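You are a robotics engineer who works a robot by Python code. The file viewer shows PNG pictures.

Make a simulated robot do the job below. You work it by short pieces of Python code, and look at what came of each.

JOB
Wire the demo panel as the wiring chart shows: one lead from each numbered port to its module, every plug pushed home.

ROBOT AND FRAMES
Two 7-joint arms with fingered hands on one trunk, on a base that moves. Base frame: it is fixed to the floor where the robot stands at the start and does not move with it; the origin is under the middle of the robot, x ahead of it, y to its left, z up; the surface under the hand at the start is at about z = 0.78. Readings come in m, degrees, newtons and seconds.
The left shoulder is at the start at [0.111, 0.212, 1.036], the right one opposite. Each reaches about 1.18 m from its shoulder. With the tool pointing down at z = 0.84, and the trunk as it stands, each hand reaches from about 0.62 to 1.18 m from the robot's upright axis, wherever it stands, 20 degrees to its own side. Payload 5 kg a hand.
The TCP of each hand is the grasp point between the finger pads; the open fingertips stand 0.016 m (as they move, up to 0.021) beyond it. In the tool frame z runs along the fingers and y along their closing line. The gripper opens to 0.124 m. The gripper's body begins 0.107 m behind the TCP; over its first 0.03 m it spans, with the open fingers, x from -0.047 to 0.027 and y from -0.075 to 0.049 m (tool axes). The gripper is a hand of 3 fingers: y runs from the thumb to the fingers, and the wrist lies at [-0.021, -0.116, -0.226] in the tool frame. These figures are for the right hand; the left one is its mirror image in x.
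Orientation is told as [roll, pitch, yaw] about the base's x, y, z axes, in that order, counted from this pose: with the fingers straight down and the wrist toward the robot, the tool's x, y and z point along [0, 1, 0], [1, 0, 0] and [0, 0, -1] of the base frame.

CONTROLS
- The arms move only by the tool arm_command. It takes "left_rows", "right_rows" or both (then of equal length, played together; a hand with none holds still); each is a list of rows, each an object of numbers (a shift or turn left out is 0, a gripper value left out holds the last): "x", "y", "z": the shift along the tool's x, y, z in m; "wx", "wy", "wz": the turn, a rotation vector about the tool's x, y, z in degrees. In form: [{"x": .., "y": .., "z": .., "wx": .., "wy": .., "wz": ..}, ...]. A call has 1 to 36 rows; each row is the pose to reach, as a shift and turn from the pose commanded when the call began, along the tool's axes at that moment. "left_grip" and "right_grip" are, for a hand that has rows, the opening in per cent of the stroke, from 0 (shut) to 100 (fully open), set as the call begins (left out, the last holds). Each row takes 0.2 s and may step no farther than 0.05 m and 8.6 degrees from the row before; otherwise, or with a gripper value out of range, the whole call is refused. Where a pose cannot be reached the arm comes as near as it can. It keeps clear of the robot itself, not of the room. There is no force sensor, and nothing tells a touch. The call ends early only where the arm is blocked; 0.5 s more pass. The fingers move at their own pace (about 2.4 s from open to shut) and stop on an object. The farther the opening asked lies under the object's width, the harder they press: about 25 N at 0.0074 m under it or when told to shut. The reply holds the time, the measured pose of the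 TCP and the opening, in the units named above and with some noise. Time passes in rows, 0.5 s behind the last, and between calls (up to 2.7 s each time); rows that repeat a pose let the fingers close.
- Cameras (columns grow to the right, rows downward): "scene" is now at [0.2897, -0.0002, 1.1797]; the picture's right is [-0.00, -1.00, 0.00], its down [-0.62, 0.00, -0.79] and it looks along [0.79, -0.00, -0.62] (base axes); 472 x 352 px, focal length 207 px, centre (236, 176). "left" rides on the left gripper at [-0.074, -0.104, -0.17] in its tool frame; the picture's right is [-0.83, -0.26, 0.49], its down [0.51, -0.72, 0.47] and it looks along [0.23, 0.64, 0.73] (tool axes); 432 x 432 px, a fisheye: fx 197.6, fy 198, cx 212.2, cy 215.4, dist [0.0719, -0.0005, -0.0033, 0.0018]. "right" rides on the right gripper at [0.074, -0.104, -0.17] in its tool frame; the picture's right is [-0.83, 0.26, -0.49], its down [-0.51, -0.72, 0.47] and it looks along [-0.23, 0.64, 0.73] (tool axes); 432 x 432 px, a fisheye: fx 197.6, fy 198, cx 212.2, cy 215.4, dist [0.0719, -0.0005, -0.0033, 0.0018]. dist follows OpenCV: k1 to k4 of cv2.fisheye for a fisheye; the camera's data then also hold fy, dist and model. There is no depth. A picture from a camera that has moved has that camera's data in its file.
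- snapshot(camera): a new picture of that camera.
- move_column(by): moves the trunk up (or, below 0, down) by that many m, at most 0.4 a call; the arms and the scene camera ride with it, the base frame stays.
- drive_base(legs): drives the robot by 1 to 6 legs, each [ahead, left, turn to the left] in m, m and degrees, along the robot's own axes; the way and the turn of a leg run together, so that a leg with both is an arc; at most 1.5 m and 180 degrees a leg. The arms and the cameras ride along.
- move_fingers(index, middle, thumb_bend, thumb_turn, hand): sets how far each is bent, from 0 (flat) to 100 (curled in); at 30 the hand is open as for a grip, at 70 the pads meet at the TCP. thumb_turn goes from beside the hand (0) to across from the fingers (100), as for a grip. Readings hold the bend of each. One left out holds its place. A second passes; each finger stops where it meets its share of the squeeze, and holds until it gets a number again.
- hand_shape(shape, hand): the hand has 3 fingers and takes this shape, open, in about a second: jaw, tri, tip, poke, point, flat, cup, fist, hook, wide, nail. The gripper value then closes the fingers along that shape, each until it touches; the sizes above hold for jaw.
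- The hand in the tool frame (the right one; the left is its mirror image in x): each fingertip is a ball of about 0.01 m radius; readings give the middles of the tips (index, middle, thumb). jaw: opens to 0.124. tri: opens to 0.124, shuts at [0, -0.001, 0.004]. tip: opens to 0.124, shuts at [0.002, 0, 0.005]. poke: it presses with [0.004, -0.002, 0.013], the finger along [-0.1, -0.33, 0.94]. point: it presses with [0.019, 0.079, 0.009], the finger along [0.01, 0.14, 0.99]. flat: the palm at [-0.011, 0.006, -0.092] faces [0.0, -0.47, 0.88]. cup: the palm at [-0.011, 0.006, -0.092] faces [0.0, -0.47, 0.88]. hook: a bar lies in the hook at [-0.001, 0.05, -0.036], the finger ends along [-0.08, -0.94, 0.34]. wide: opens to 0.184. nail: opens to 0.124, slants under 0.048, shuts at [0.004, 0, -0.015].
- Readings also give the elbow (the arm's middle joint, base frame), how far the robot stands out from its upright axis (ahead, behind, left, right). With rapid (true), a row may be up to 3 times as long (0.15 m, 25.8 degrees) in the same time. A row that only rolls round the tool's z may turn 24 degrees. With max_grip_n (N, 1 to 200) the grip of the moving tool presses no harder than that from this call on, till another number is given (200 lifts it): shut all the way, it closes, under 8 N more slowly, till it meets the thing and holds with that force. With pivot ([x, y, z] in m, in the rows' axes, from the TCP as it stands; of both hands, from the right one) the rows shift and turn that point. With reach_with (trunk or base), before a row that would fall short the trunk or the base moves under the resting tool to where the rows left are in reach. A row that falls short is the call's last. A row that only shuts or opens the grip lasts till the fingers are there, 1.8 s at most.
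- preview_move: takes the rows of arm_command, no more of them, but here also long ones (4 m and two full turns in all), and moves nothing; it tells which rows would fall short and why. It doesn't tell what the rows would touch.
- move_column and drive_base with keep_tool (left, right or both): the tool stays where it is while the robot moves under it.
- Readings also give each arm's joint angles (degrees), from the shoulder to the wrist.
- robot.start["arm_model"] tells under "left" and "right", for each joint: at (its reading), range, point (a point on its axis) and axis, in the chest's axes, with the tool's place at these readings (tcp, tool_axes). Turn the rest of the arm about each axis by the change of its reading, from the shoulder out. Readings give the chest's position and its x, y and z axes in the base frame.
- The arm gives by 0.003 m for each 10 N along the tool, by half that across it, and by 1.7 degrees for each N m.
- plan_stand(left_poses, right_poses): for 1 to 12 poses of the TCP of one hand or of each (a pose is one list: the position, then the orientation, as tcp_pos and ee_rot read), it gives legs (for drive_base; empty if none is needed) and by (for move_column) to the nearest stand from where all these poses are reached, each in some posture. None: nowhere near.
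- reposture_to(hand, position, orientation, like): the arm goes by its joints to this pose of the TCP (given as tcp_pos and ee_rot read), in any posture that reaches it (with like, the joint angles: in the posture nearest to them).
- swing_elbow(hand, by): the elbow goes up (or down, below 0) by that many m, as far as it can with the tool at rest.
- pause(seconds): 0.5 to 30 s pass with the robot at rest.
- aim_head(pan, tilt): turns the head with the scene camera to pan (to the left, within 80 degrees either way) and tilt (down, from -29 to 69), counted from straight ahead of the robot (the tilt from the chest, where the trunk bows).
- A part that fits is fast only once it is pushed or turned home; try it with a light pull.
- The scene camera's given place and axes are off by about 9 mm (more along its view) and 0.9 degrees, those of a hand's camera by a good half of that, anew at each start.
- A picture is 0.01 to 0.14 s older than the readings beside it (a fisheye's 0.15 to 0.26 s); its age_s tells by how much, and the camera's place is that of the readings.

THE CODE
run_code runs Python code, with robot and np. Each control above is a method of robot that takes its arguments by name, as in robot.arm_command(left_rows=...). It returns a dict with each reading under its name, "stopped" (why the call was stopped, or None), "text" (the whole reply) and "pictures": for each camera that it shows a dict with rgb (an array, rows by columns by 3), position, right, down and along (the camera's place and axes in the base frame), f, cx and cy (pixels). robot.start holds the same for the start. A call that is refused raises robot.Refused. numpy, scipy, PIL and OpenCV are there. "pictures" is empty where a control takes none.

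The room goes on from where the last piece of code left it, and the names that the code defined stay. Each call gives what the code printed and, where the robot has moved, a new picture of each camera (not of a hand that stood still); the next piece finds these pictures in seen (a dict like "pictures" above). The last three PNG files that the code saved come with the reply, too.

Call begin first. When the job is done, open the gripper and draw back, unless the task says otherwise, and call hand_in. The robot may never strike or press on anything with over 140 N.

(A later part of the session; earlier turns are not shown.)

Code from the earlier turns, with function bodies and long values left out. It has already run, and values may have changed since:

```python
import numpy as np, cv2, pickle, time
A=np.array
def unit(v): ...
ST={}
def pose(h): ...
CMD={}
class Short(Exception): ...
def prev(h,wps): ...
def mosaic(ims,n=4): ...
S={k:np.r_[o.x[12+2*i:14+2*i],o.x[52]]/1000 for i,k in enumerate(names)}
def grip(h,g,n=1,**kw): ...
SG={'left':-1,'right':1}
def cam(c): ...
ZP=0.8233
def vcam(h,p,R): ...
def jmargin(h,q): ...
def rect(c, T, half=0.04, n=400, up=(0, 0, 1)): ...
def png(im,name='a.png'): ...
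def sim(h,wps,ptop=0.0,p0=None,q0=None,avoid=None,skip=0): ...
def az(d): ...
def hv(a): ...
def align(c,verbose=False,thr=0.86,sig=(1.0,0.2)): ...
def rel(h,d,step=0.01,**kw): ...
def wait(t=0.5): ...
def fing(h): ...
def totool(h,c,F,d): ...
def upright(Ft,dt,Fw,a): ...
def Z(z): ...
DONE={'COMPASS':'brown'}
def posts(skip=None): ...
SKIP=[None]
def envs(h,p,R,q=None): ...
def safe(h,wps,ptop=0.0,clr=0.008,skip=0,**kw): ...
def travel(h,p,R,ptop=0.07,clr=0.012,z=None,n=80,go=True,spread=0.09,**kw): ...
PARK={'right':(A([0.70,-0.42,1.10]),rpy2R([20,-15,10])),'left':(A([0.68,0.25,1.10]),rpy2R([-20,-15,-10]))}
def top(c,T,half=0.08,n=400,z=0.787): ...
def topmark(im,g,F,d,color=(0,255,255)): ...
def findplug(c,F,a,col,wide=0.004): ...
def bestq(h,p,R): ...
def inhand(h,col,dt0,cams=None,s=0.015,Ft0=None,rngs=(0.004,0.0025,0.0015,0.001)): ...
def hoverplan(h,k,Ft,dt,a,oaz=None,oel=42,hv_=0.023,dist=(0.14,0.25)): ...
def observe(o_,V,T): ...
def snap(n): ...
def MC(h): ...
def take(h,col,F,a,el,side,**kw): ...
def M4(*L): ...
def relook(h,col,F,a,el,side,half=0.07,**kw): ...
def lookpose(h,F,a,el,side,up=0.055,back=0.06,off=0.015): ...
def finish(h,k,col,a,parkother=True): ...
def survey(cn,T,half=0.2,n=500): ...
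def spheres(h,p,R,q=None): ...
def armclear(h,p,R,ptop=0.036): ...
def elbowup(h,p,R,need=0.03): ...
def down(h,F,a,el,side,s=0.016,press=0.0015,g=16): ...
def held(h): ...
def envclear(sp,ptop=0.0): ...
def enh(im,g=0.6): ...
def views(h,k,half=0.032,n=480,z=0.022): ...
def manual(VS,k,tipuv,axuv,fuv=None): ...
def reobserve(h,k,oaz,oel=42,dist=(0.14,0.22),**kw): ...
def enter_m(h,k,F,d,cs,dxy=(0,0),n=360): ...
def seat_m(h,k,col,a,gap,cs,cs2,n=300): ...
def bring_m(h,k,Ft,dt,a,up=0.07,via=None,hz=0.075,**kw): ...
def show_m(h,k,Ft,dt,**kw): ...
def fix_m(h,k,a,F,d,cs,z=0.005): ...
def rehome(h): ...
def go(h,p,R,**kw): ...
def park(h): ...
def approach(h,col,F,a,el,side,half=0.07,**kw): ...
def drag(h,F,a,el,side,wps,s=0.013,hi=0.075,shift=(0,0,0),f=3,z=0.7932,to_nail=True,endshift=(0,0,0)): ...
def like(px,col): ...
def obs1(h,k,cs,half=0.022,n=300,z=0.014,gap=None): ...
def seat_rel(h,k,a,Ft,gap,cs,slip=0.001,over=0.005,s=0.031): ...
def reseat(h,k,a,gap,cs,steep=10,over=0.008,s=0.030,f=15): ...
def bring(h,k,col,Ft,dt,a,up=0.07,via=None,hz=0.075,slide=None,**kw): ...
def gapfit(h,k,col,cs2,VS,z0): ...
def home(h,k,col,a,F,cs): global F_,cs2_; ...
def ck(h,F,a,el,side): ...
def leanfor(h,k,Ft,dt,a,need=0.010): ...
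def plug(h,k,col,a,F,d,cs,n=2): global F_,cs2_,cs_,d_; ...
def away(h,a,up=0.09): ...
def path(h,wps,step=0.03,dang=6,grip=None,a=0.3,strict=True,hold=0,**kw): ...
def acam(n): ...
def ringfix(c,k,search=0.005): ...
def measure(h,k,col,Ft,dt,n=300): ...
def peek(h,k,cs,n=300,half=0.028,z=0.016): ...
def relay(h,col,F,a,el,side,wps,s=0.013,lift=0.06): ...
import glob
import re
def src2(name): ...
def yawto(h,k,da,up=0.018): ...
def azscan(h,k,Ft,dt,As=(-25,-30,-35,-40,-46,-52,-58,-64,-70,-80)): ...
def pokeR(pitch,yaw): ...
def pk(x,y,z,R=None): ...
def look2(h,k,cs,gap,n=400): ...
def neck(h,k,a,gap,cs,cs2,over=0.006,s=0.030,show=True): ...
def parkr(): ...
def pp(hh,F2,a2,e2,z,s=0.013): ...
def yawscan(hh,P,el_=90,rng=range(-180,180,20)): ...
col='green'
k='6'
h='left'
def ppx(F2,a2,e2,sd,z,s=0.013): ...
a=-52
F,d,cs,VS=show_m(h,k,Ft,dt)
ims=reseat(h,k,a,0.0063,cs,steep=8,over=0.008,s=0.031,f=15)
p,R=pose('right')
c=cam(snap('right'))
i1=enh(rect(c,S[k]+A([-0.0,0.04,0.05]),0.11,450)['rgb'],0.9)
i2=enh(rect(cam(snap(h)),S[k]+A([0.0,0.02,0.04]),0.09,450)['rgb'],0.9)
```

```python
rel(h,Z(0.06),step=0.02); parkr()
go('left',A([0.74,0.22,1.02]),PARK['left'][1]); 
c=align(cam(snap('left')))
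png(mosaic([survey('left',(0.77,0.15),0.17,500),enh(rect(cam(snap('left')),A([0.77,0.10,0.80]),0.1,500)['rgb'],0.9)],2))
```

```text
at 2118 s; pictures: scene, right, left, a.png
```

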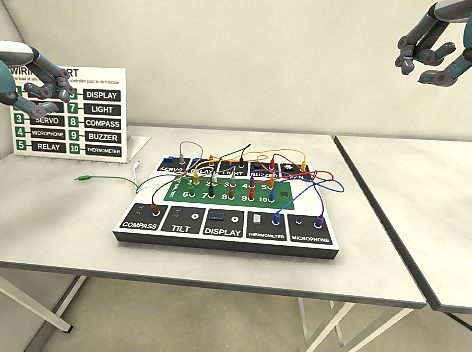

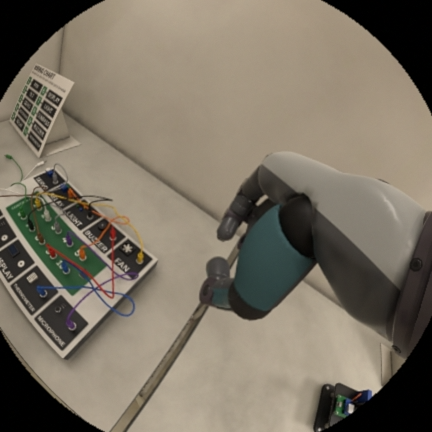

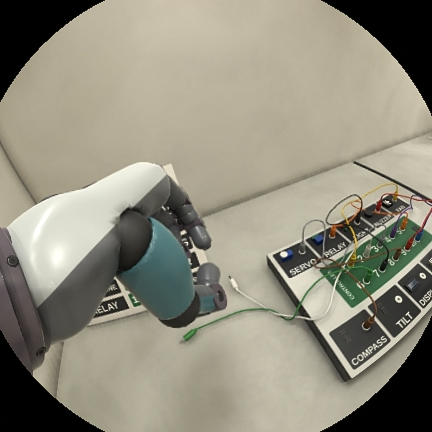

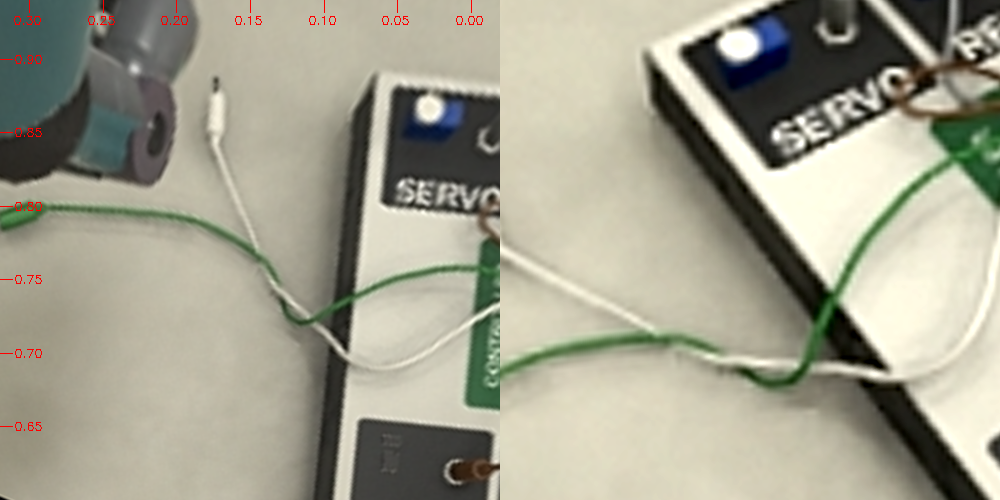

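```python
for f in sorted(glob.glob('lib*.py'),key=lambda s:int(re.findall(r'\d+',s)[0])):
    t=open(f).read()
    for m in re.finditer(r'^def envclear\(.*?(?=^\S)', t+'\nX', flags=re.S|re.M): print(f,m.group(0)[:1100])
c=cam(snap('left')); F,d,info=findplug(c,(0.788,0.322),110,'green'); a=az(d); print(F,a,info); FG,aG=F,a
for a2 in (a,100,90): ck('right',F[:2],a2,50,1)
```

```text
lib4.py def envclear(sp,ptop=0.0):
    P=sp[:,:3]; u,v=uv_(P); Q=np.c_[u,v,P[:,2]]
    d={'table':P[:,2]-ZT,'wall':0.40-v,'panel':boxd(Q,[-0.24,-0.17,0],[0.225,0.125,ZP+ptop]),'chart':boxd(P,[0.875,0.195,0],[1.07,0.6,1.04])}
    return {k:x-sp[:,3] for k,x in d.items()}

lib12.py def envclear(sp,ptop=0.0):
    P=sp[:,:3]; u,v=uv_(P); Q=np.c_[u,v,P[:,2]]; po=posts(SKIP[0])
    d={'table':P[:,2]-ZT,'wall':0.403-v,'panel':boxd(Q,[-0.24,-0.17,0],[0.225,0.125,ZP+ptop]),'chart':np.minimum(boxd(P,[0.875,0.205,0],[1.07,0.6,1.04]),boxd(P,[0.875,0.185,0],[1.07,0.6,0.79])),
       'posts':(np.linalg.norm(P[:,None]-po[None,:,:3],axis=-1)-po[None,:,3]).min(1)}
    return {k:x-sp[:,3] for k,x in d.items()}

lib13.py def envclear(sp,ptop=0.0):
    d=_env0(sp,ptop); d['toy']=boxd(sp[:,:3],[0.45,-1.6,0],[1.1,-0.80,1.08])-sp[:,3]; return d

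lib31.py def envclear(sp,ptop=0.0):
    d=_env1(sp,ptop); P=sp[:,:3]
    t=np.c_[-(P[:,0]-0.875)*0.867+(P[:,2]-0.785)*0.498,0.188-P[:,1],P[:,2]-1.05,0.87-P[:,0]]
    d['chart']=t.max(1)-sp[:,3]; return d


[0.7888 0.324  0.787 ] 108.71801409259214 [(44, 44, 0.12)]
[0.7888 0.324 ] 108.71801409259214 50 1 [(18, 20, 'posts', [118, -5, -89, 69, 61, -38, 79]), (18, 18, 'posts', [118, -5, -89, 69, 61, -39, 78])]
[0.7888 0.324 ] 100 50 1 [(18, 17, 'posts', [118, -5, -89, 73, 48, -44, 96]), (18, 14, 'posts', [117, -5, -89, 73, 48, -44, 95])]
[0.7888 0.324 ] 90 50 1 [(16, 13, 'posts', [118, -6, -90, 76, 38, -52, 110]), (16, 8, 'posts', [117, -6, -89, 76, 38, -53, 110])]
at 2118 s; pictures: none, as the robot has not moved
```

```python
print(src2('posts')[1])
def why(hh,kk,aa,Ft,dt,z=0.006):
    SKIP[0]=kk; dt2=unit(dt+A([SG[hh]*0.06,0,-0.08])); p,R=upright(Ft,dt2,S[kk]+Z(z),aa); q=bestq(hh,p,R); sp=spheres(hh,p,R,q); po=posts(kk)
    D=np.linalg.norm(sp[:,None,:3]-po[None,:,:3],axis=-1)-po[None,:,3]-sp[:,None,3]; o=[]
    for i in np.argsort(D.min(1))[:3]:
        j=D[i].argmin(); near=min(S,key=lambda n:np.linalg.norm(S[n][:2]-po[j,:2])); o.append((int(i),near,int(np.linalg.norm(S[near][:2]-po[j,:2])*1000),int((po[j,2]-ZP)*1000),round(D[i,j]*1000)))
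    print(hh,kk,aa,int(jmargin(hh,q)),o); SKIP[0]=None
for kk in('DISPLAY','TILT'):
    for aa in(-30,-40,-50,-60,-70,-80): why('left',kk,aa,A([-0.0115,-0.002,-0.001]),unit([-0.78,-0.08,0.62]))
```

```text
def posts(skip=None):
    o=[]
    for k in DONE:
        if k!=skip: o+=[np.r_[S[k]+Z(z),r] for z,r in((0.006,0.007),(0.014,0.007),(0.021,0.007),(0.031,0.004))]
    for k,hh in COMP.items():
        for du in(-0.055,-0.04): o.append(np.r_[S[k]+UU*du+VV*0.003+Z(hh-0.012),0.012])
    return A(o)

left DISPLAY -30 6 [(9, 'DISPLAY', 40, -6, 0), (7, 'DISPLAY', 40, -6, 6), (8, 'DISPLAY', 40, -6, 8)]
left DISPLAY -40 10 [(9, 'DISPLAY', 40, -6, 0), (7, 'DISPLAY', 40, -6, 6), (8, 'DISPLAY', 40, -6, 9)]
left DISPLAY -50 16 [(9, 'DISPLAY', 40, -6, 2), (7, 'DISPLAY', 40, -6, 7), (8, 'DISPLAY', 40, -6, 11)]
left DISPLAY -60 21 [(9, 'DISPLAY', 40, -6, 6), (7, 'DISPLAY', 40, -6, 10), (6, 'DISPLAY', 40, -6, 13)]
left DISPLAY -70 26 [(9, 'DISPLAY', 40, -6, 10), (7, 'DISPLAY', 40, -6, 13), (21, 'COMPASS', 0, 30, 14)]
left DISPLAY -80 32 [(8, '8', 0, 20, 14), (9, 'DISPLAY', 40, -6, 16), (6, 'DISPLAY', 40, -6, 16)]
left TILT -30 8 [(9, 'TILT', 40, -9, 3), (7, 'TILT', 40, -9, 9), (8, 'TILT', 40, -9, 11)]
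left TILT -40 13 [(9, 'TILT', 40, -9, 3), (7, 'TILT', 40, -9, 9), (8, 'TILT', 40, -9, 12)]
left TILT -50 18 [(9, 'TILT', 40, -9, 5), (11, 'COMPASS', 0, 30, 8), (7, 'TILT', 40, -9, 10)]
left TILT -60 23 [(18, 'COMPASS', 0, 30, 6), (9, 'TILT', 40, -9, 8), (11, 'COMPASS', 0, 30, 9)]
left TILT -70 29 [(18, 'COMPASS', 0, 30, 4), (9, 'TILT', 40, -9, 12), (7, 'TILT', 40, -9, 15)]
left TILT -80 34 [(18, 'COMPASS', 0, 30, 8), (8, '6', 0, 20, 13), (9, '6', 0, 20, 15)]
at 2118 s; pictures: none, as the robot has not moved
```

```python
k='DISPLAY'; col='green'; F,a=FG,aG
p,R=lookpose(h,F,a,65,1,back=-0.0,up=0.07,off=0.0); go(h,p+Z(0.05),R,ptop=0.06); safe(h,[(p,R)],step=0.02,clr=0.002); wait(0.7); c=cam(snap(h))
im,g=top(c,F[:2],0.05,400); F,d,info=findplug(c,F,a,col); a=az(d); print(F,a,info); topmark(im,g,F,d); png(im)
WP=[((0.74,0.27),40,0.12),((0.68,0.25),-30,0.13),((0.62,0.245),-78,0.08),((0.585,0.235),-78,0.03),((0.59,0.165),-78,0.02)]
for e2 in (55,65):
    W=[ppx(F,a,e2,1,0.03),ppx(F,a,e2,1,0.0),ppx(F,a,e2,1,0.06)]+[ppx(w[0],w[1],e2,1,w[2]) for w in WP]+[ppx(WP[-1][0],WP[-1][1],e2,1,0)]
    o=sim(h,W); t=prev(h,W)['text']; print(e2,{x:o[x] for x in('ik','jm','table','panel','chart','posts')},o['q'],'OK' if 'every row is in reach' in t else t[:150])
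ck(h,(0.59,0.165),-88,50,-1)
```

```text
[0.7899 0.3205 0.787 ] 107.83259051602097 [(44, 44, 0.23)]
55 {'ik': 0.0, 'jm': 8.69, 'table': -0.001, 'panel': 0.05, 'chart': 0.021, 'posts': 0.076} [ 123.   72.  -90.  105.  135.  -93. -148.] left hand would fall short: row 11, 12, 13, 14 (row 11: joint 5, 7 at its end (1 is at the shoulder); short by 0.001 m and 8.0 degrees; another postur
65 {'ik': 0.0, 'jm': 4.79, 'table': -0.001, 'panel': 0.045, 'chart': 0.023, 'posts': 0.072} [ 120.   70.  -84.  106.  129.  -97. -138.] left hand would fall short: row 11, 12, 13, 14 (row 11: joint 5, 7 at its end (1 is at the shoulder); short by 0.002 m and 9.0 degrees; another postur
(0.59, 0.165) -88 50 -1 [(14, 62, 'panel', [111, 96, -87, 130, 89, -25, 45]), (14, 62, 'panel', [89, 97, -67, 130, 91, -22, 45])]
at 2124 s; pictures: scene, left, a.png
```

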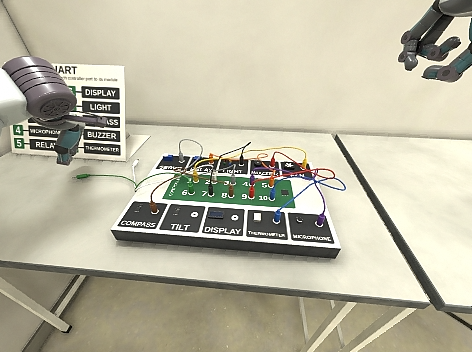

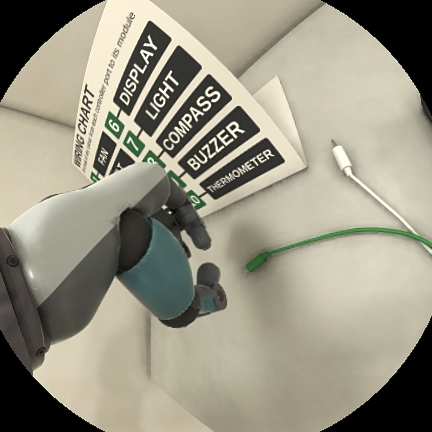

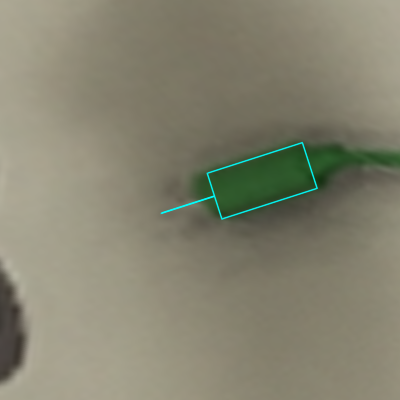

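```python
for ae,Fe in ((-67,(0.60,0.17)),(-70,(0.615,0.17)),(-62,(0.60,0.17))):
    WP=[((0.74,0.27),40,0.12),((0.68,0.25),-25,0.13),((0.63,0.245),ae+4,0.08),((Fe[0]-0.005,0.235),ae,0.03),(Fe,ae,0.02)]
    W=[ppx(F,a,65,1,0.03),ppx(F,a,65,1,0.0),ppx(F,a,65,1,0.06)]+[ppx(w[0],w[1],65,1,w[2]) for w in WP]+[ppx(WP[-1][0],WP[-1][1],65,1,0)]
    o=sim(h,W); t=prev(h,W)['text']; ok='every row is in reach' in t; print(ae,Fe,{x:o[x] for x in('ik','jm','panel','chart','posts')},o['q'],'OK' if ok else t[:150])
    if ok: break
```

```text
-67 (0.6, 0.17) {'ik': 0.0, 'jm': 14.036, 'panel': 0.04, 'chart': 0.023, 'posts': 0.072} [ 120.   72.  -84.  106.  130.  -91. -132.] OK
at 2124 s; pictures: scene
```

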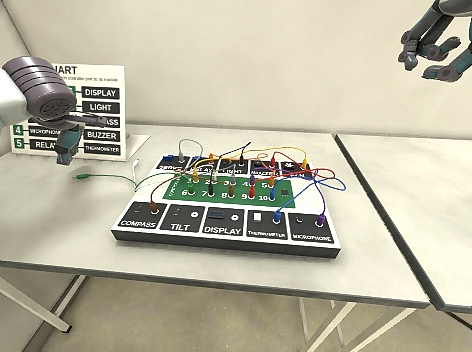

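```python
F=F+A([-0.0003,0.001,0])
ims=relay(h,col,F,a,65,1,WP,s=0.013,lift=0.06)
png(mosaic(ims+[survey(h,(0.68,0.18),0.14,300)],3)); print(ST['left_joint angles'])
```

```text
down [-0.2 -1.   2.4] w 20.5 I [ -5.   20.8 -14.4] T [ -2.3 -20.5 -17.6] [0.7916 0.7956] elbow z 1.0156
shut [-0.2 -1.2  2.8] w 6.7 I [ -6.   12.2 -14.8] T [ -2.9 -14.8 -16.9] [0.7919 0.7951]
lift w 6.7 I [ -6.   12.2 -14.8] T [ -1.4 -15.4 -17.2]
carried False
[123.2, 71.9, -79.0, 106.4, 134.1, -96.9, -126.1]
at 2147 s; pictures: scene, left, a.png
```

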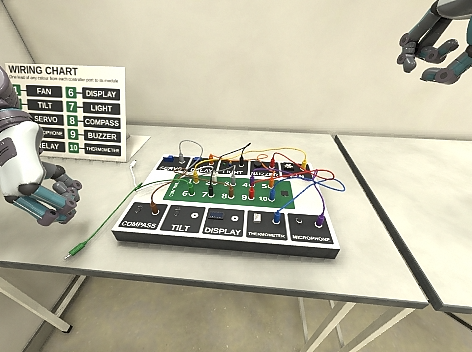

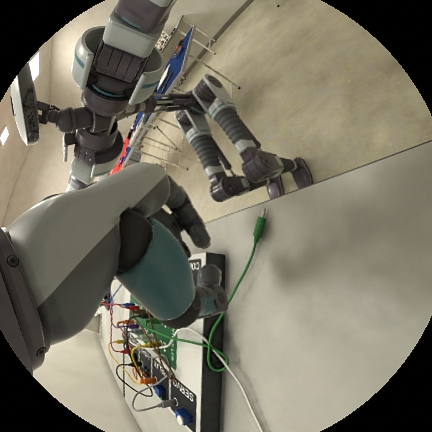

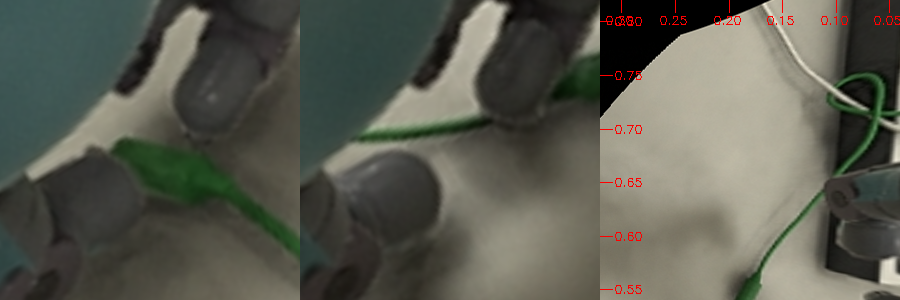

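```python
i0=survey(h,(0.57,0.18),0.08,400)
c=cam(snap(h)); im,g=top(c,(0.54,0.185),0.05,400); F,d,info=findplug(c,(0.532,0.187),158,col); a=az(d); print(F,a,info); topmark(im,g,F,d); png(mosaic([i0,im],2))
for e2 in (65,80,95): ck(h,F[:2],a,e2,-1); ck(h,(0.60,0.18),-110,e2,-1)
```

```text
[0.5346 0.1899 0.787 ] 150.2681032242582 [(44, 44, 0.21)]
[0.5346 0.1899] 150.2681032242582 65 -1 [(15, 9, 'panel', [124, 65, -92, 105, 128, -99, -70]), (18, 9, 'panel', [152, 61, -128, 105, -43, 88, 100])]
(0.6, 0.18) -110 65 -1 [(22, 65, 'panel', [119, 90, -89, 122, 103, -42, 12]), (22, 65, 'panel', [98, 90, -68, 122, 103, -42, 12])]
[0.5346 0.1899] 150.2681032242582 80 -1 [(25, 23, 'panel', [123, 72, -88, 111, 125, -90, -78]), (19, 23, 'panel', [105, 70, -67, 111, 121, -95, -75])]
(0.6, 0.18) -110 80 -1 [(15, 63, 'panel', [118, 89, -86, 128, 81, -48, 25]), (15, 63, 'panel', [103, 89, -70, 128, 81, -48, 24])]
[0.5346 0.1899] 150.2681032242582 95 -1 [(27, 30, 'panel', [121, 78, -86, 117, 124, -79, -88]), (27, 30, 'panel', [102, 77, -65, 117, 121, -83, -85])]
(0.6, 0.18) -110 95 -1 [(10, 56, 'panel', [118, 87, -84, 134, 63, -57, 33]), (10, 56, 'panel', [107, 87, -73, 134, 63, -57, 33])]
at 2148 s; pictures: scene, a.png
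```

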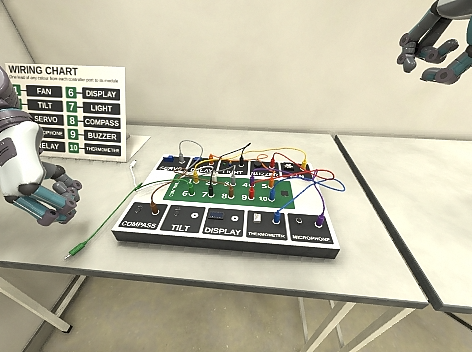

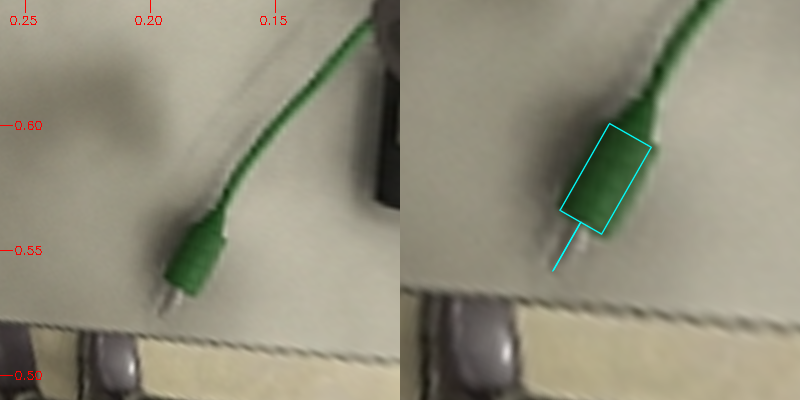

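```python
p,R=lookpose(h,F,a,80,-1,back=0.0,up=0.075,off=0.0)
safe(h,[(CMD[h][0]+Z(0.03),CMD[h][1]),(p,R)],step=0.02,clr=0.002); wait(0.7); c=cam(snap(h))
im,g=top(c,F[:2],0.05,400); F,d,info=findplug(c,F,a,col); a=az(d); print(F,a,info); topmark(im,g,F,d); png(im)
WP=[((0.555,0.195),195,0.02),((0.575,0.178),248,0.015)]
W=[ppx(F,a,80,-1,0.0),ppx(F,a,80,-1,0.025)]+[ppx(w[0],w[1],80,-1,w[2]) for w in WP]
o=sim(h,W); t=prev(h,W)['text']; print({x:o[x] for x in('ik','jm','panel','chart','posts')},o['q'],'OK' if 'every row is in reach' in t else t[:150]); ck(h,(0.575,0.178),-112,50,-1)
```

```text
[0.5366 0.1884 0.787 ] 149.88022520666183 [(37, 37, 0.14)]
{'ik': 0.0, 'jm': 12.91, 'panel': 0.022, 'chart': 0.224, 'posts': 0.048} [126.  92. -91. 131.  84. -49.  22.] OK
(0.575, 0.178) -112 50 -1 [(25, 60, 'panel', [121, 92, -95, 118, 128, -41, -5]), (25, 60, 'panel', [93, 92, -67, 118, 130, -40, -6])]
at 2151 s; pictures: scene, left, a.png
```

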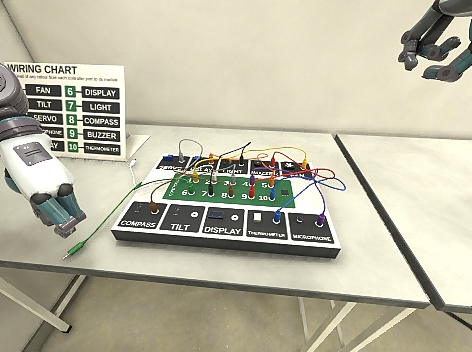

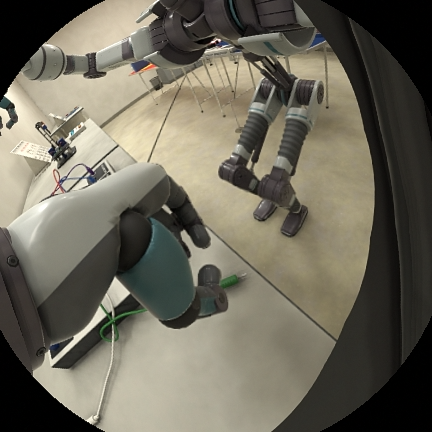

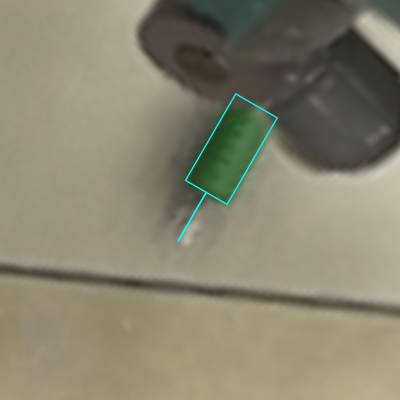

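```python
ims=relay(h,col,F,a,80,-1,WP,s=0.014,lift=0.025)
F,a,im,info=relook(h,col,(0.575,0.178,0.787),-112,50,-1)
png(mosaic(ims+[im],3))
```

```text
down [-0.7  0.2 -0.2] w 19.7 I [ -5.3  20.2 -13.9] T [ -3.4 -20.1 -15.6] [0.7896 0.791 ] elbow z 1.0228
shut [-0.7  0.3 -0.1] w 6.5 I [ -5.7  12.2 -15.3] T [ -2.7 -14.7 -17.1] [0.7911 0.7924]
lift w 5.1 I [ -6.   12.  -13.9] T [ -2.7 -14.7 -17.1]
carried True
green [0.5742 0.1889 0.787 ] -147.4 [(24, 26, 0.32)]
at 2169 s; pictures: scene, left, a.png
```

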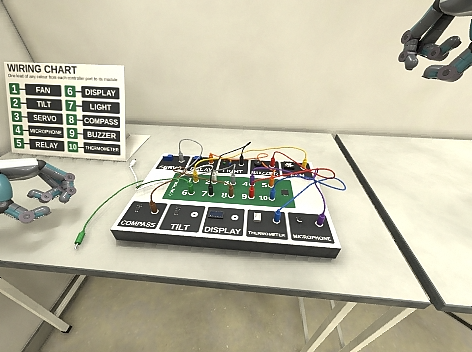

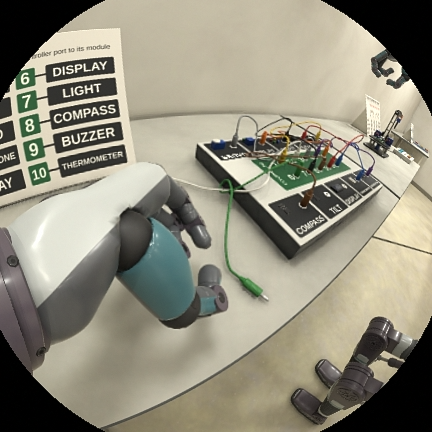

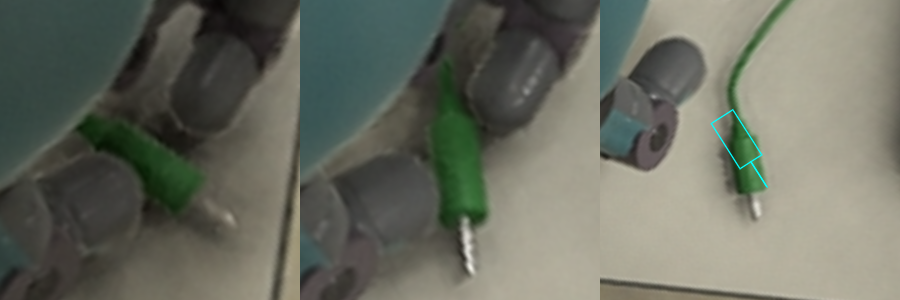

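```python
c=cam(snap(h)); im,g=top(c,(0.565,0.187),0.05,400); F,d,info=findplug(c,(0.557,0.185),-168,col); a=az(d); print(F,a,info); topmark(im,g,F,d)
for a2 in (a,-155,-145): ck(h,F[:2],a2,50,-1)
png(mosaic([im,enh(rect(c,A([0.72,0.09,0.83]),0.07,400)['rgb'],0.9),rect(cam(snap('scene')),A([0.72,0.09,0.83]),0.08,400)['rgb']],3))
```

```text
[0.5602 0.1885 0.787 ] -168.78200555517742 [(44, 44, 0.16)]
[0.5602 0.1885] -168.78200555517742 50 -1 [(27, 19, 'panel', [116, 71, -85, 98, 137, -87, -42]), (23, 19, 'panel', [101, 70, -67, 98, 133, -91, -39])]
[0.5602 0.1885] -155 50 -1 [(25, 32, 'panel', [115, 76, -85, 101, 138, -77, -36]), (29, 32, 'panel', [98, 75, -65, 101, 134, -80, -33])]
[0.5602 0.1885] -145 50 -1 [(25, 42, 'panel', [114, 81, -86, 105, 138, -69, -31]), (29, 42, 'panel', [96, 80, -65, 105, 135, -72, -28])]
at 2169 s; pictures: a.png
```

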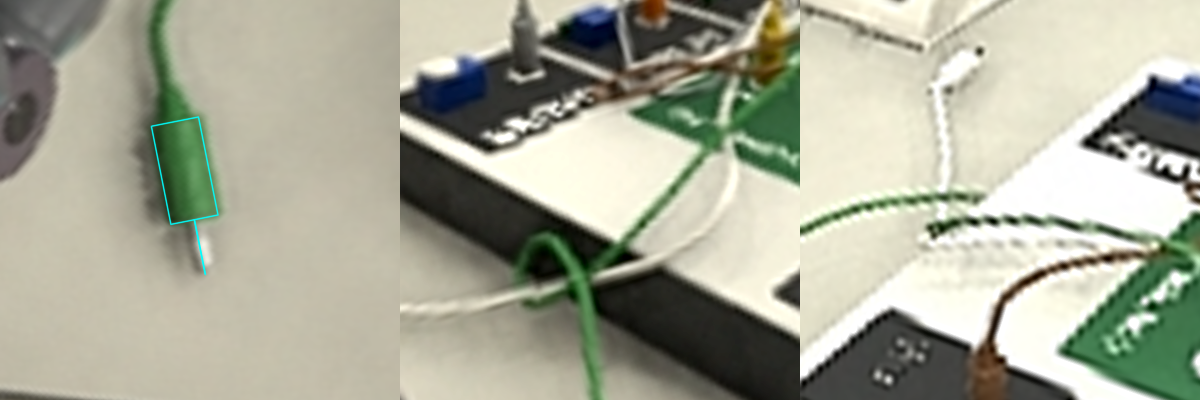

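```python
p,R=lookpose(h,F,-165,50,-1,back=0.0,up=0.06,off=0.0); safe(h,[(CMD[h][0]+Z(0.03),CMD[h][1]),(p+Z(0.02),R),(p,R)],step=0.02,clr=0.002)
a2=-166; F2=F-hv(a)*0.016+hv(a2)*0.016
Ft,dt,ims=take(h,col,F2,a2,50,-1)
grip(h,0,max_grip_n=8); wait(0.5); Ft,dt,v=inhand(h,col,dt); print(fing(h)); png(mosaic(ims+[v['rgb']],3))
azscan(h,k,Ft,dt,As=(-55,-62,-68,-74,-80))
```

```text
down [0.7 1.3 0. ] w 19.8 I [ -5.   19.8 -13.9] T [ -2.5 -21.1 -16.4] [0.7911 0.7913] elbow z 0.995
shut [ 0.9  1.2 -0.2] w 4.5 I [ -7.   10.1 -13.8] T [ -3.4 -16.3 -17.6] [0.7921 0.7926]
lift w 4.5 I [ -7.2  11.2 -13.6] T [ -3.4 -16.3 -17.6]
inhand [-12.   -2.4  -1.7] [-0.756 -0.12   0.644] ang 49.9 s 14.1 [(23, 23, 0.25)]
inhand [-11.7  -2.8  -1.8] [-0.736 -0.11   0.668] ang 48.1 s 13.5 [(21, 22, 0.2)]
w 3.8 I [ -6.3   9.7 -14.1] T [ -3.9 -15.8 -15.7]
-55 {'panel': (-1, 5), 'posts': (1, 3), 'chart': (262, 257)} [ 147.   54. -121.  125.  -16.   26.   35.] 19.0
-62 {'panel': (-1, 5), 'posts': (5, 6), 'chart': (258, 259)} [ 144.   53. -117.  121.  -17.   35.   33.] 23.0
-68 {'panel': (-1, 5), 'posts': (6, 9), 'chart': (239, 244)} [ 142.   52. -114.  118.  -18.   42.   31.] 26.0
-74 {'panel': (-1, 5), 'posts': (12, 12), 'chart': (220, 225)} [ 140.   50. -112.  115.  -18.   49.   30.] 29.0
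-80 {'panel': (-1, 5), 'posts': (11, 14), 'chart': (202, 206)} [ 138.   49. -110.  112.  -18.   56.   28.] 32.0
at 2180 s; pictures: scene, left, a.png
```

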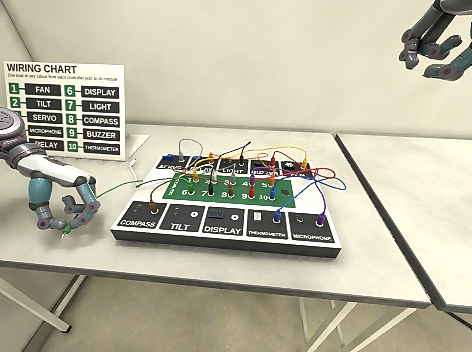

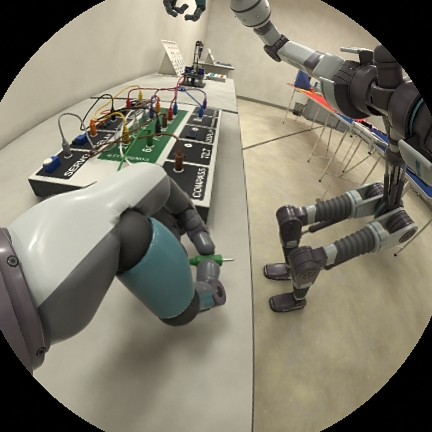

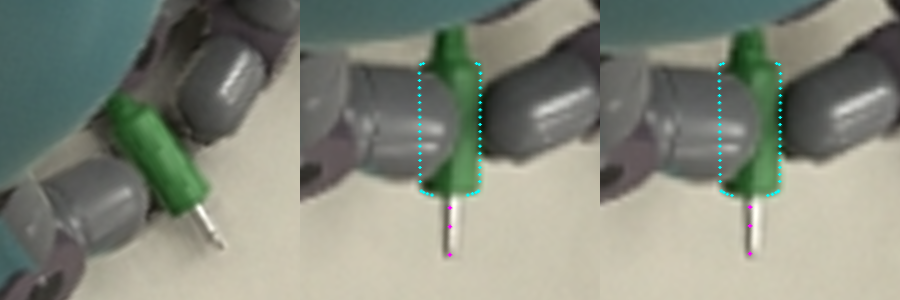

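```python
a=-75; dt2=unit(dt+A([SG[h]*0.06,0,-0.08]))
rel(h,Z(0.10),step=0.015)
p,R=upright(Ft,dt2,A([0.61,0.10,0.93]),-50); travel(h,p,R,ptop=0.05,step=0.015,dang=4); print(held(h))
p,R=upright(Ft,dt2,A([0.605,-0.04,0.925]),a); travel(h,p,R,ptop=0.05,step=0.012,dang=4); print(held(h),fing(h)); wait(0.5)
Ft,dt,v=inhand(h,col,dt)
png(mosaic([v['rgb'],enh(rect(cam(snap('right')),A([0.72,0.06,0.85]),0.16,300)['rgb'],0.9),enh(rect(cam(snap('left')),A([0.72,0.06,0.83]),0.12,300)['rgb'],0.9)],3))
```

```text
True
True w 3.7 I [ -6.3   9.7 -14.1] T [ -3.9 -15.8 -15.7]
inhand [-11.2  -0.7  -0.7] [-0.74   0.068  0.669] ang 48.0 s 14.2 [(19, 19, 0.24)]
at 2192 s; pictures: scene, left, a.png
```

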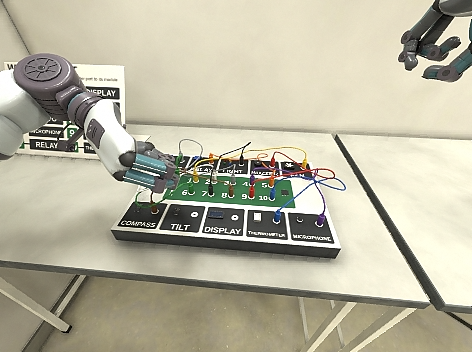

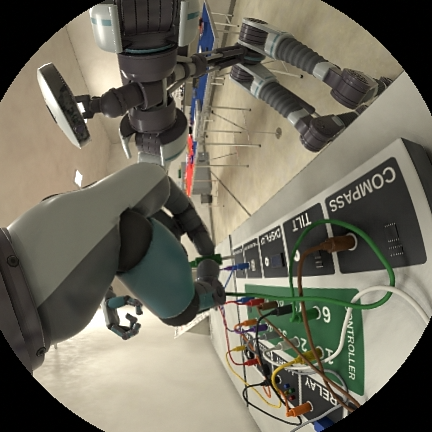

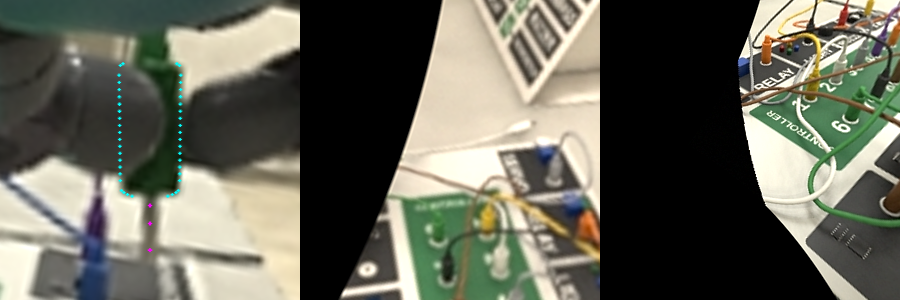

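```python
png(mosaic([rect(cam(snap('scene')),A([0.63,0.02,0.87]),0.10,500)['rgb'],enh(rect(cam(snap('left')),A([0.64,0.02,0.86]),0.085,500)['rgb'],0.85)],2))
```

```text
at 2192 s; pictures: a.png
```

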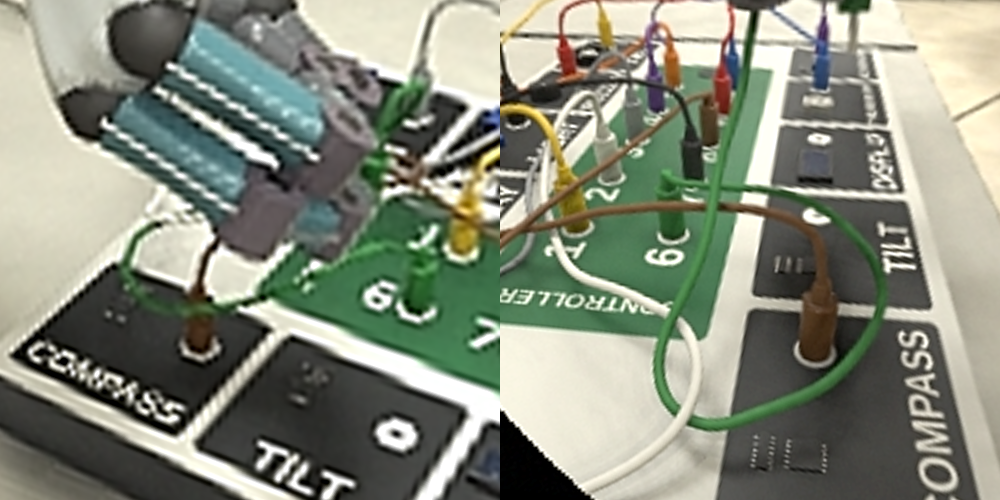

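```python
dt2=unit(dt)
for Fw in ([0.60,-0.10,0.905],[0.599,-0.150,0.885]):
    p,R=upright(Ft,dt2,A(Fw),a); elbowup(h,p-Z(0.04),R,0.02); safe(h,[(p,R)],step=0.01,clr=0.003); print(held(h),fing(h))
wait(0.5); Ft,dt,v=inhand(h,col,dt)
png(mosaic([cv2.resize(v['rgb'],(400,400)),rect(cam(snap('scene')),A([0.66,0.02,0.85]),0.16,400)['rgb'],enh(rect(cam(snap('right')),A([0.76,0.10,0.83]),0.14,400)['rgb'],0.9)],3))
```

```text
True w 3.7 I [ -6.3   9.7 -14.1] T [ -3.9 -15.8 -15.7]
True w 3.7 I [ -6.3   9.7 -14.1] T [ -3.9 -15.8 -15.7]
inhand [-11.   -0.5  -0.6] [-0.72   0.086  0.688] ang 46.5 s 14.3 [(19, 19, 0.27)]
at 2196 s; pictures: scene, left, a.png
```

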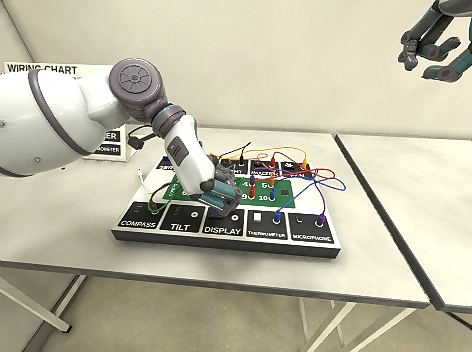

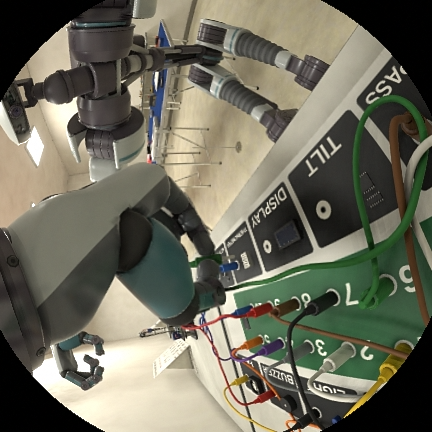

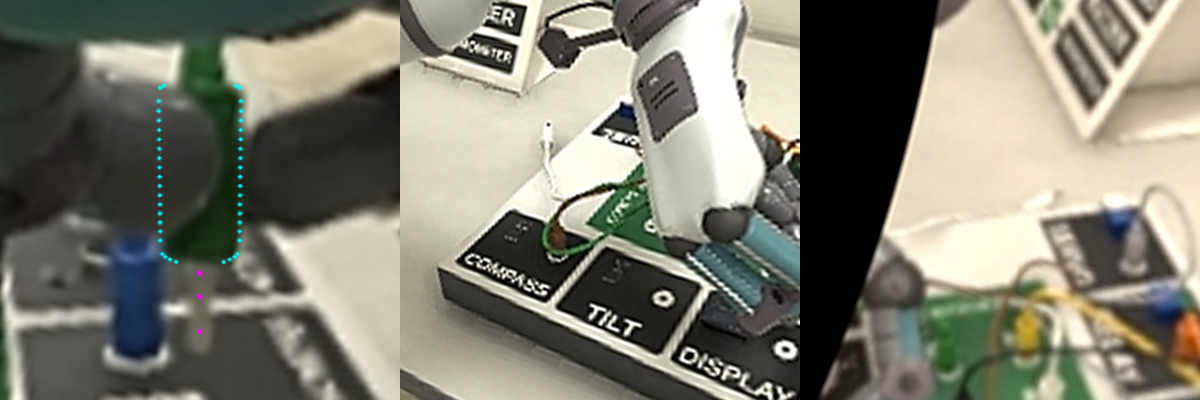

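```python
try:
    p,R,V=hoverplan(h,k,Ft,unit(dt),a,oaz=-155,oel=36); print(len(V))
    observe('right',V,S[k]); elbowup(h,p-Z(0.015),R,0.02); safe(h,[(p,R)],step=0.008,clr=0.003)
    F,d,cs,VS=measure(h,k,col,Ft,unit(dt)); F,d,cs,VS=show_m(h,k,*totool(h,cs[0],F,d))
except Exception as e: print('ERR',repr(e)[:400])
```

```text
home clearance {'table': 42, 'wall': 411, 'panel': 1, 'chart': 218, 'posts': 12, 'toy': 633} q [109.  45. -66. 114. -54.  75.  57.]
11
observer az -155 el 59 d 0.205
F [ 2.   3.5 22.8] tip [2.8 7.5 9.4] d [ 0.05  0.29 -0.96] [12, 27] [(38, 0.97), (48, 0.78)]
[(38, (0.97, 0.0, 0.0)), (48, (0.78, 0.2, 0.0))]
model tip [2.8 7.5 9.5] [ 0.051  0.287 -0.956]
  tip,front,rear px [[237, 351], [233, 245], [225, 53]]
  tip,front,rear px [[199, 257], [222, 216], [271, 128]]
at 2202 s; pictures: scene, right, left, a.png
```

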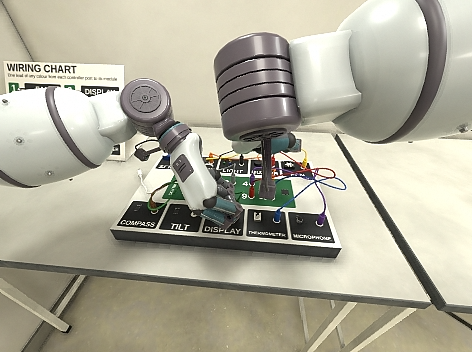

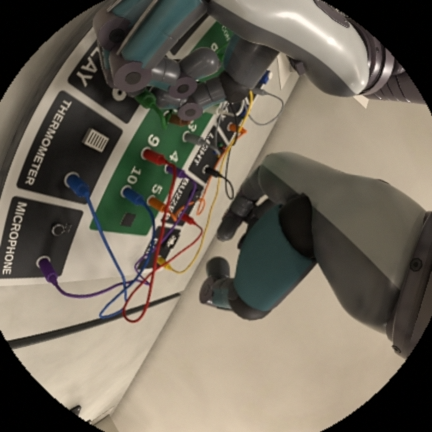

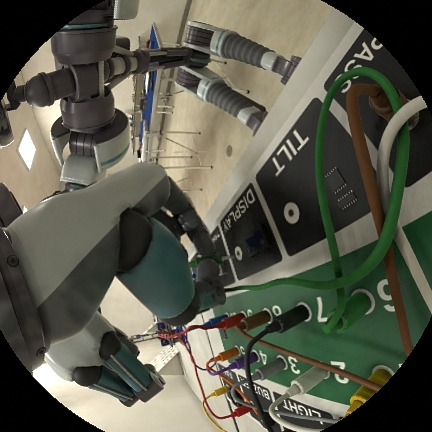

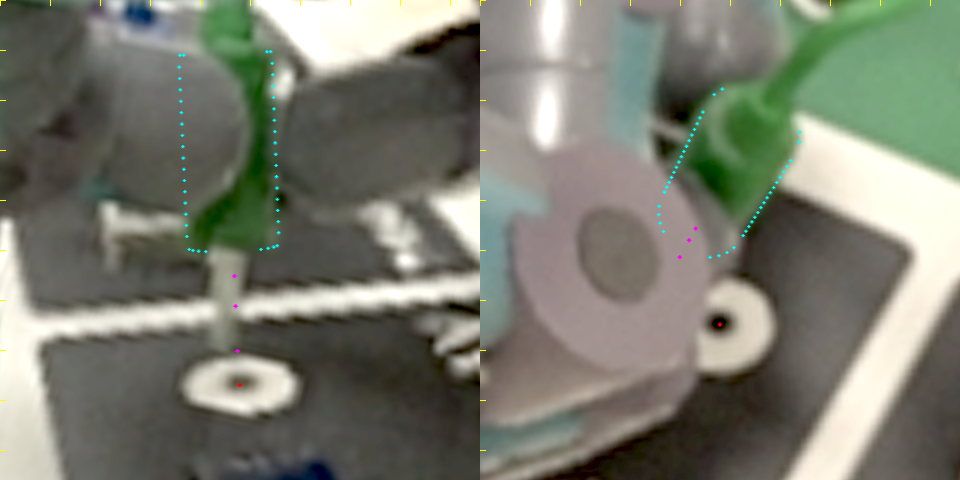

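```python
try:
    reobserve(h,k,-128,30,dist=(0.14,0.24))
    F,d,cs,VS=show_m(h,k,*totool(h,cs[0],F,d))
except Exception as e: print('ERR',repr(e)[:300])
```

```text
observer az -125 el 29 d 0.217
[(38, (0.97, 0.0, 0.0)), (30, (0.98, 0.0, 0.0))]
model tip [2.9 7.4 9.4] [ 0.052  0.288 -0.956]
  tip,front,rear px [[236, 351], [232, 246], [224, 53]]
  tip,front,rear px [[226, 299], [238, 222], [262, 68]]
at 2207 s; pictures: scene, right, a.png
```

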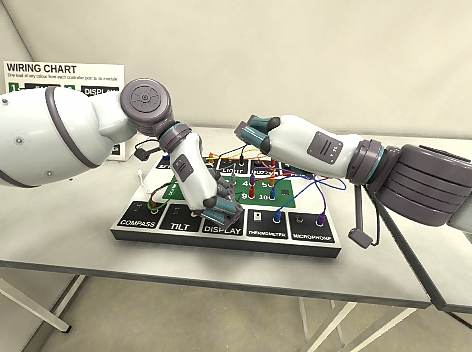

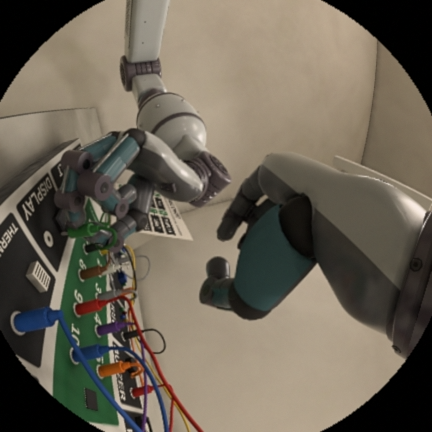

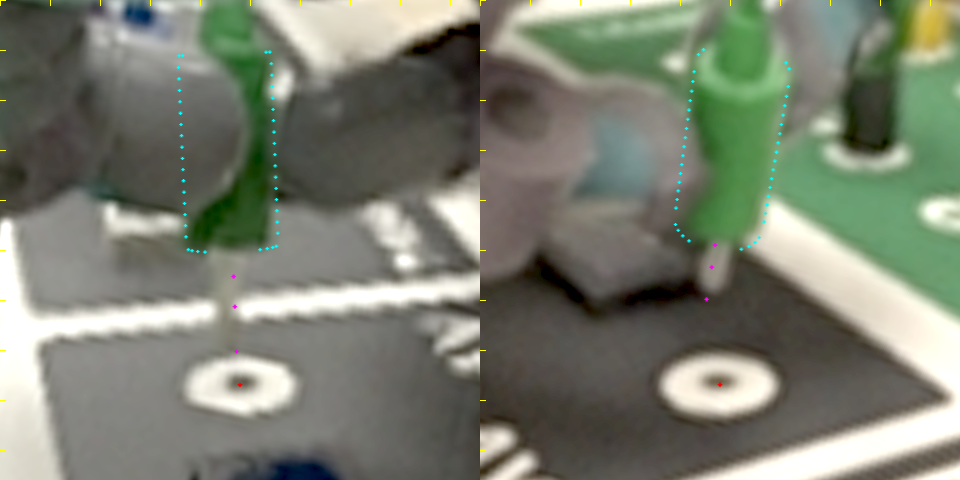

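```python
F,d=manual(VS,k,[(225,350),(232,293)],[(228,45),(262,68)],[(228,243),(241,225)])
Ft,dt=totool(h,cs[0],F,d); print(Ft,dt,np.degrees(np.arccos(dt[2])))
SKIP[0]=k
for aa in(-60,-68,-75,-82,-90):
    try:
        t,dn=leanfor(h,k,Ft,dt,aa); p,R=upright(Ft,dt,S[k]+Z(0.006),aa); print(aa,t,envs(h,p,R), (vcam(h,p,R)['position']).round(3))
    except Short as e: print(aa,e)
p,R=pose(h); print('now cam',vcam(h,p,R)['position'].round(3),'az',az(R[:,2]))
```

```text
manual F [ 2.7  3.2 22.9] tip [4.2 7.5 9.7] d [ 0.105  0.311 -0.945] [ 1.   0.2 -0.1 -0.2  0.5  0.5  0.3  0.3  0.6 -0.9  0.7  2.2]
[-0.0133 -0.0016 -0.0027] [-0.8883 -0.0739  0.4534] 63.0402181906538
-60 3 {'table': 43, 'wall': 481, 'panel': 2, 'chart': 255, 'posts': 6, 'toy': 626} [0.585 0.05  0.846]
-68 4 {'table': 43, 'wall': 455, 'panel': 2, 'chart': 227, 'posts': -1, 'toy': 631} [0.613 0.05  0.846]
-75 3 {'table': 43, 'wall': 428, 'panel': 2, 'chart': 204, 'posts': 9, 'toy': 636} [0.637 0.047 0.846]
-82 3 {'table': 43, 'wall': 402, 'panel': 2, 'chart': 182, 'posts': 12, 'toy': 641} [0.661 0.041 0.846]
-90 3 {'table': 43, 'wall': 373, 'panel': 2, 'chart': 159, 'posts': 9, 'toy': 646} [0.687 0.03  0.846]
now cam [0.657 0.029 0.927] az -74.64994377492074
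at 2207 s; pictures: none, as the robot has not moved
```

```python
a=-54
t,dn=leanfor(h,k,Ft,dt,a); p,R=upright(Ft,dt,S[k]+Z(0.007),a); print(t,envs(h,p,R),vcam(h,p,R)['position'].round(3))
yawto(h,k,21,up=0.004)
F,d,cs,VS=show_m(h,k,Ft,dt)
```

```text
3 {'table': 44, 'wall': 484, 'panel': 3, 'chart': 257, 'posts': 4, 'toy': 622} [0.564 0.048 0.847]
[(35, (0.97, 0.0, 0.0)), (29, (0.97, 0.2, 0.0))]
model tip [ 1.1  8.3 10.4] [-0.015  0.329 -0.944]
  tip,front,rear px [[228, 346], [228, 239], [228, 47]]
  tip,front,rear px [[212, 294], [232, 217], [272, 64]]
at 2209 s; pictures: scene, left, a.png
```

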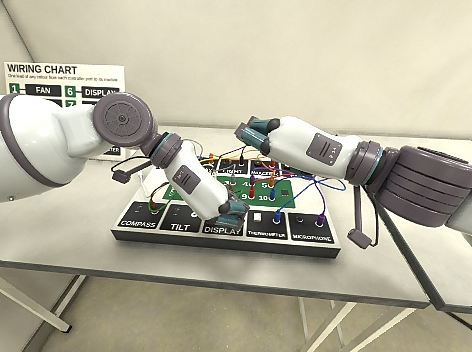

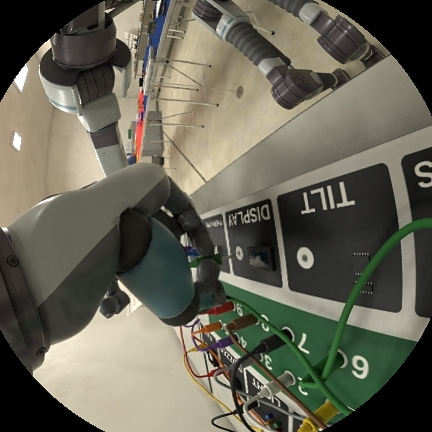

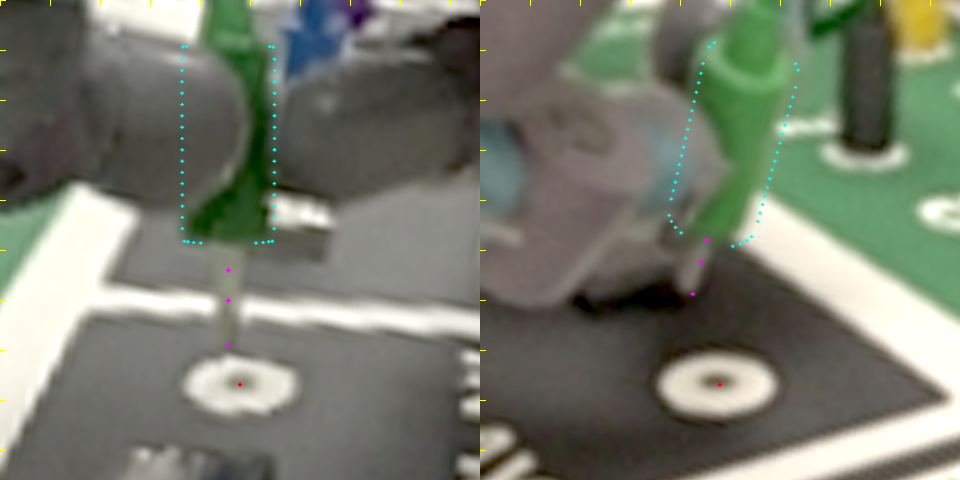

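```python
F,d=manual(VS,k,[(227,346),(210,291)],[(229,45),(272,64)],[(228,238),(232,219)])
p_,R_=upright(*totool(h,cs[0],F,d),S[k]+Z(0.005),a); elbowup(h,p_,R_,0.02)
Ft,dt=fix_m(h,k,a,F,d,cs,z=0.006)
F,d,cs,VS=show_m(h,k,Ft,dt)
```

```text
manual F [ 1.3  3.8 23.6] tip [ 1.2  8.6 10.5] d [-0.012  0.341 -0.94 ] [ 0.3  0.   0.1  0.   0.4  0.6  0.2  0.  -0.3 -0.5 -0.1  2.4]
in-hand 63.6 lean 4 [-0.0134 -0.0017 -0.0028]
[(21, (0.84, 0.2, -0.2)), (28, (0.96, 0.2, 0.0))]
model tip [ 0.2 -0.2  5.5] [-0.039  0.058 -0.998]
  tip,front,rear px [[238, 361], [235, 257], [228, 70]]
  tip,front,rear px [[242, 349], [248, 258], [262, 81]]
at 2211 s; pictures: scene, left, a.png
```

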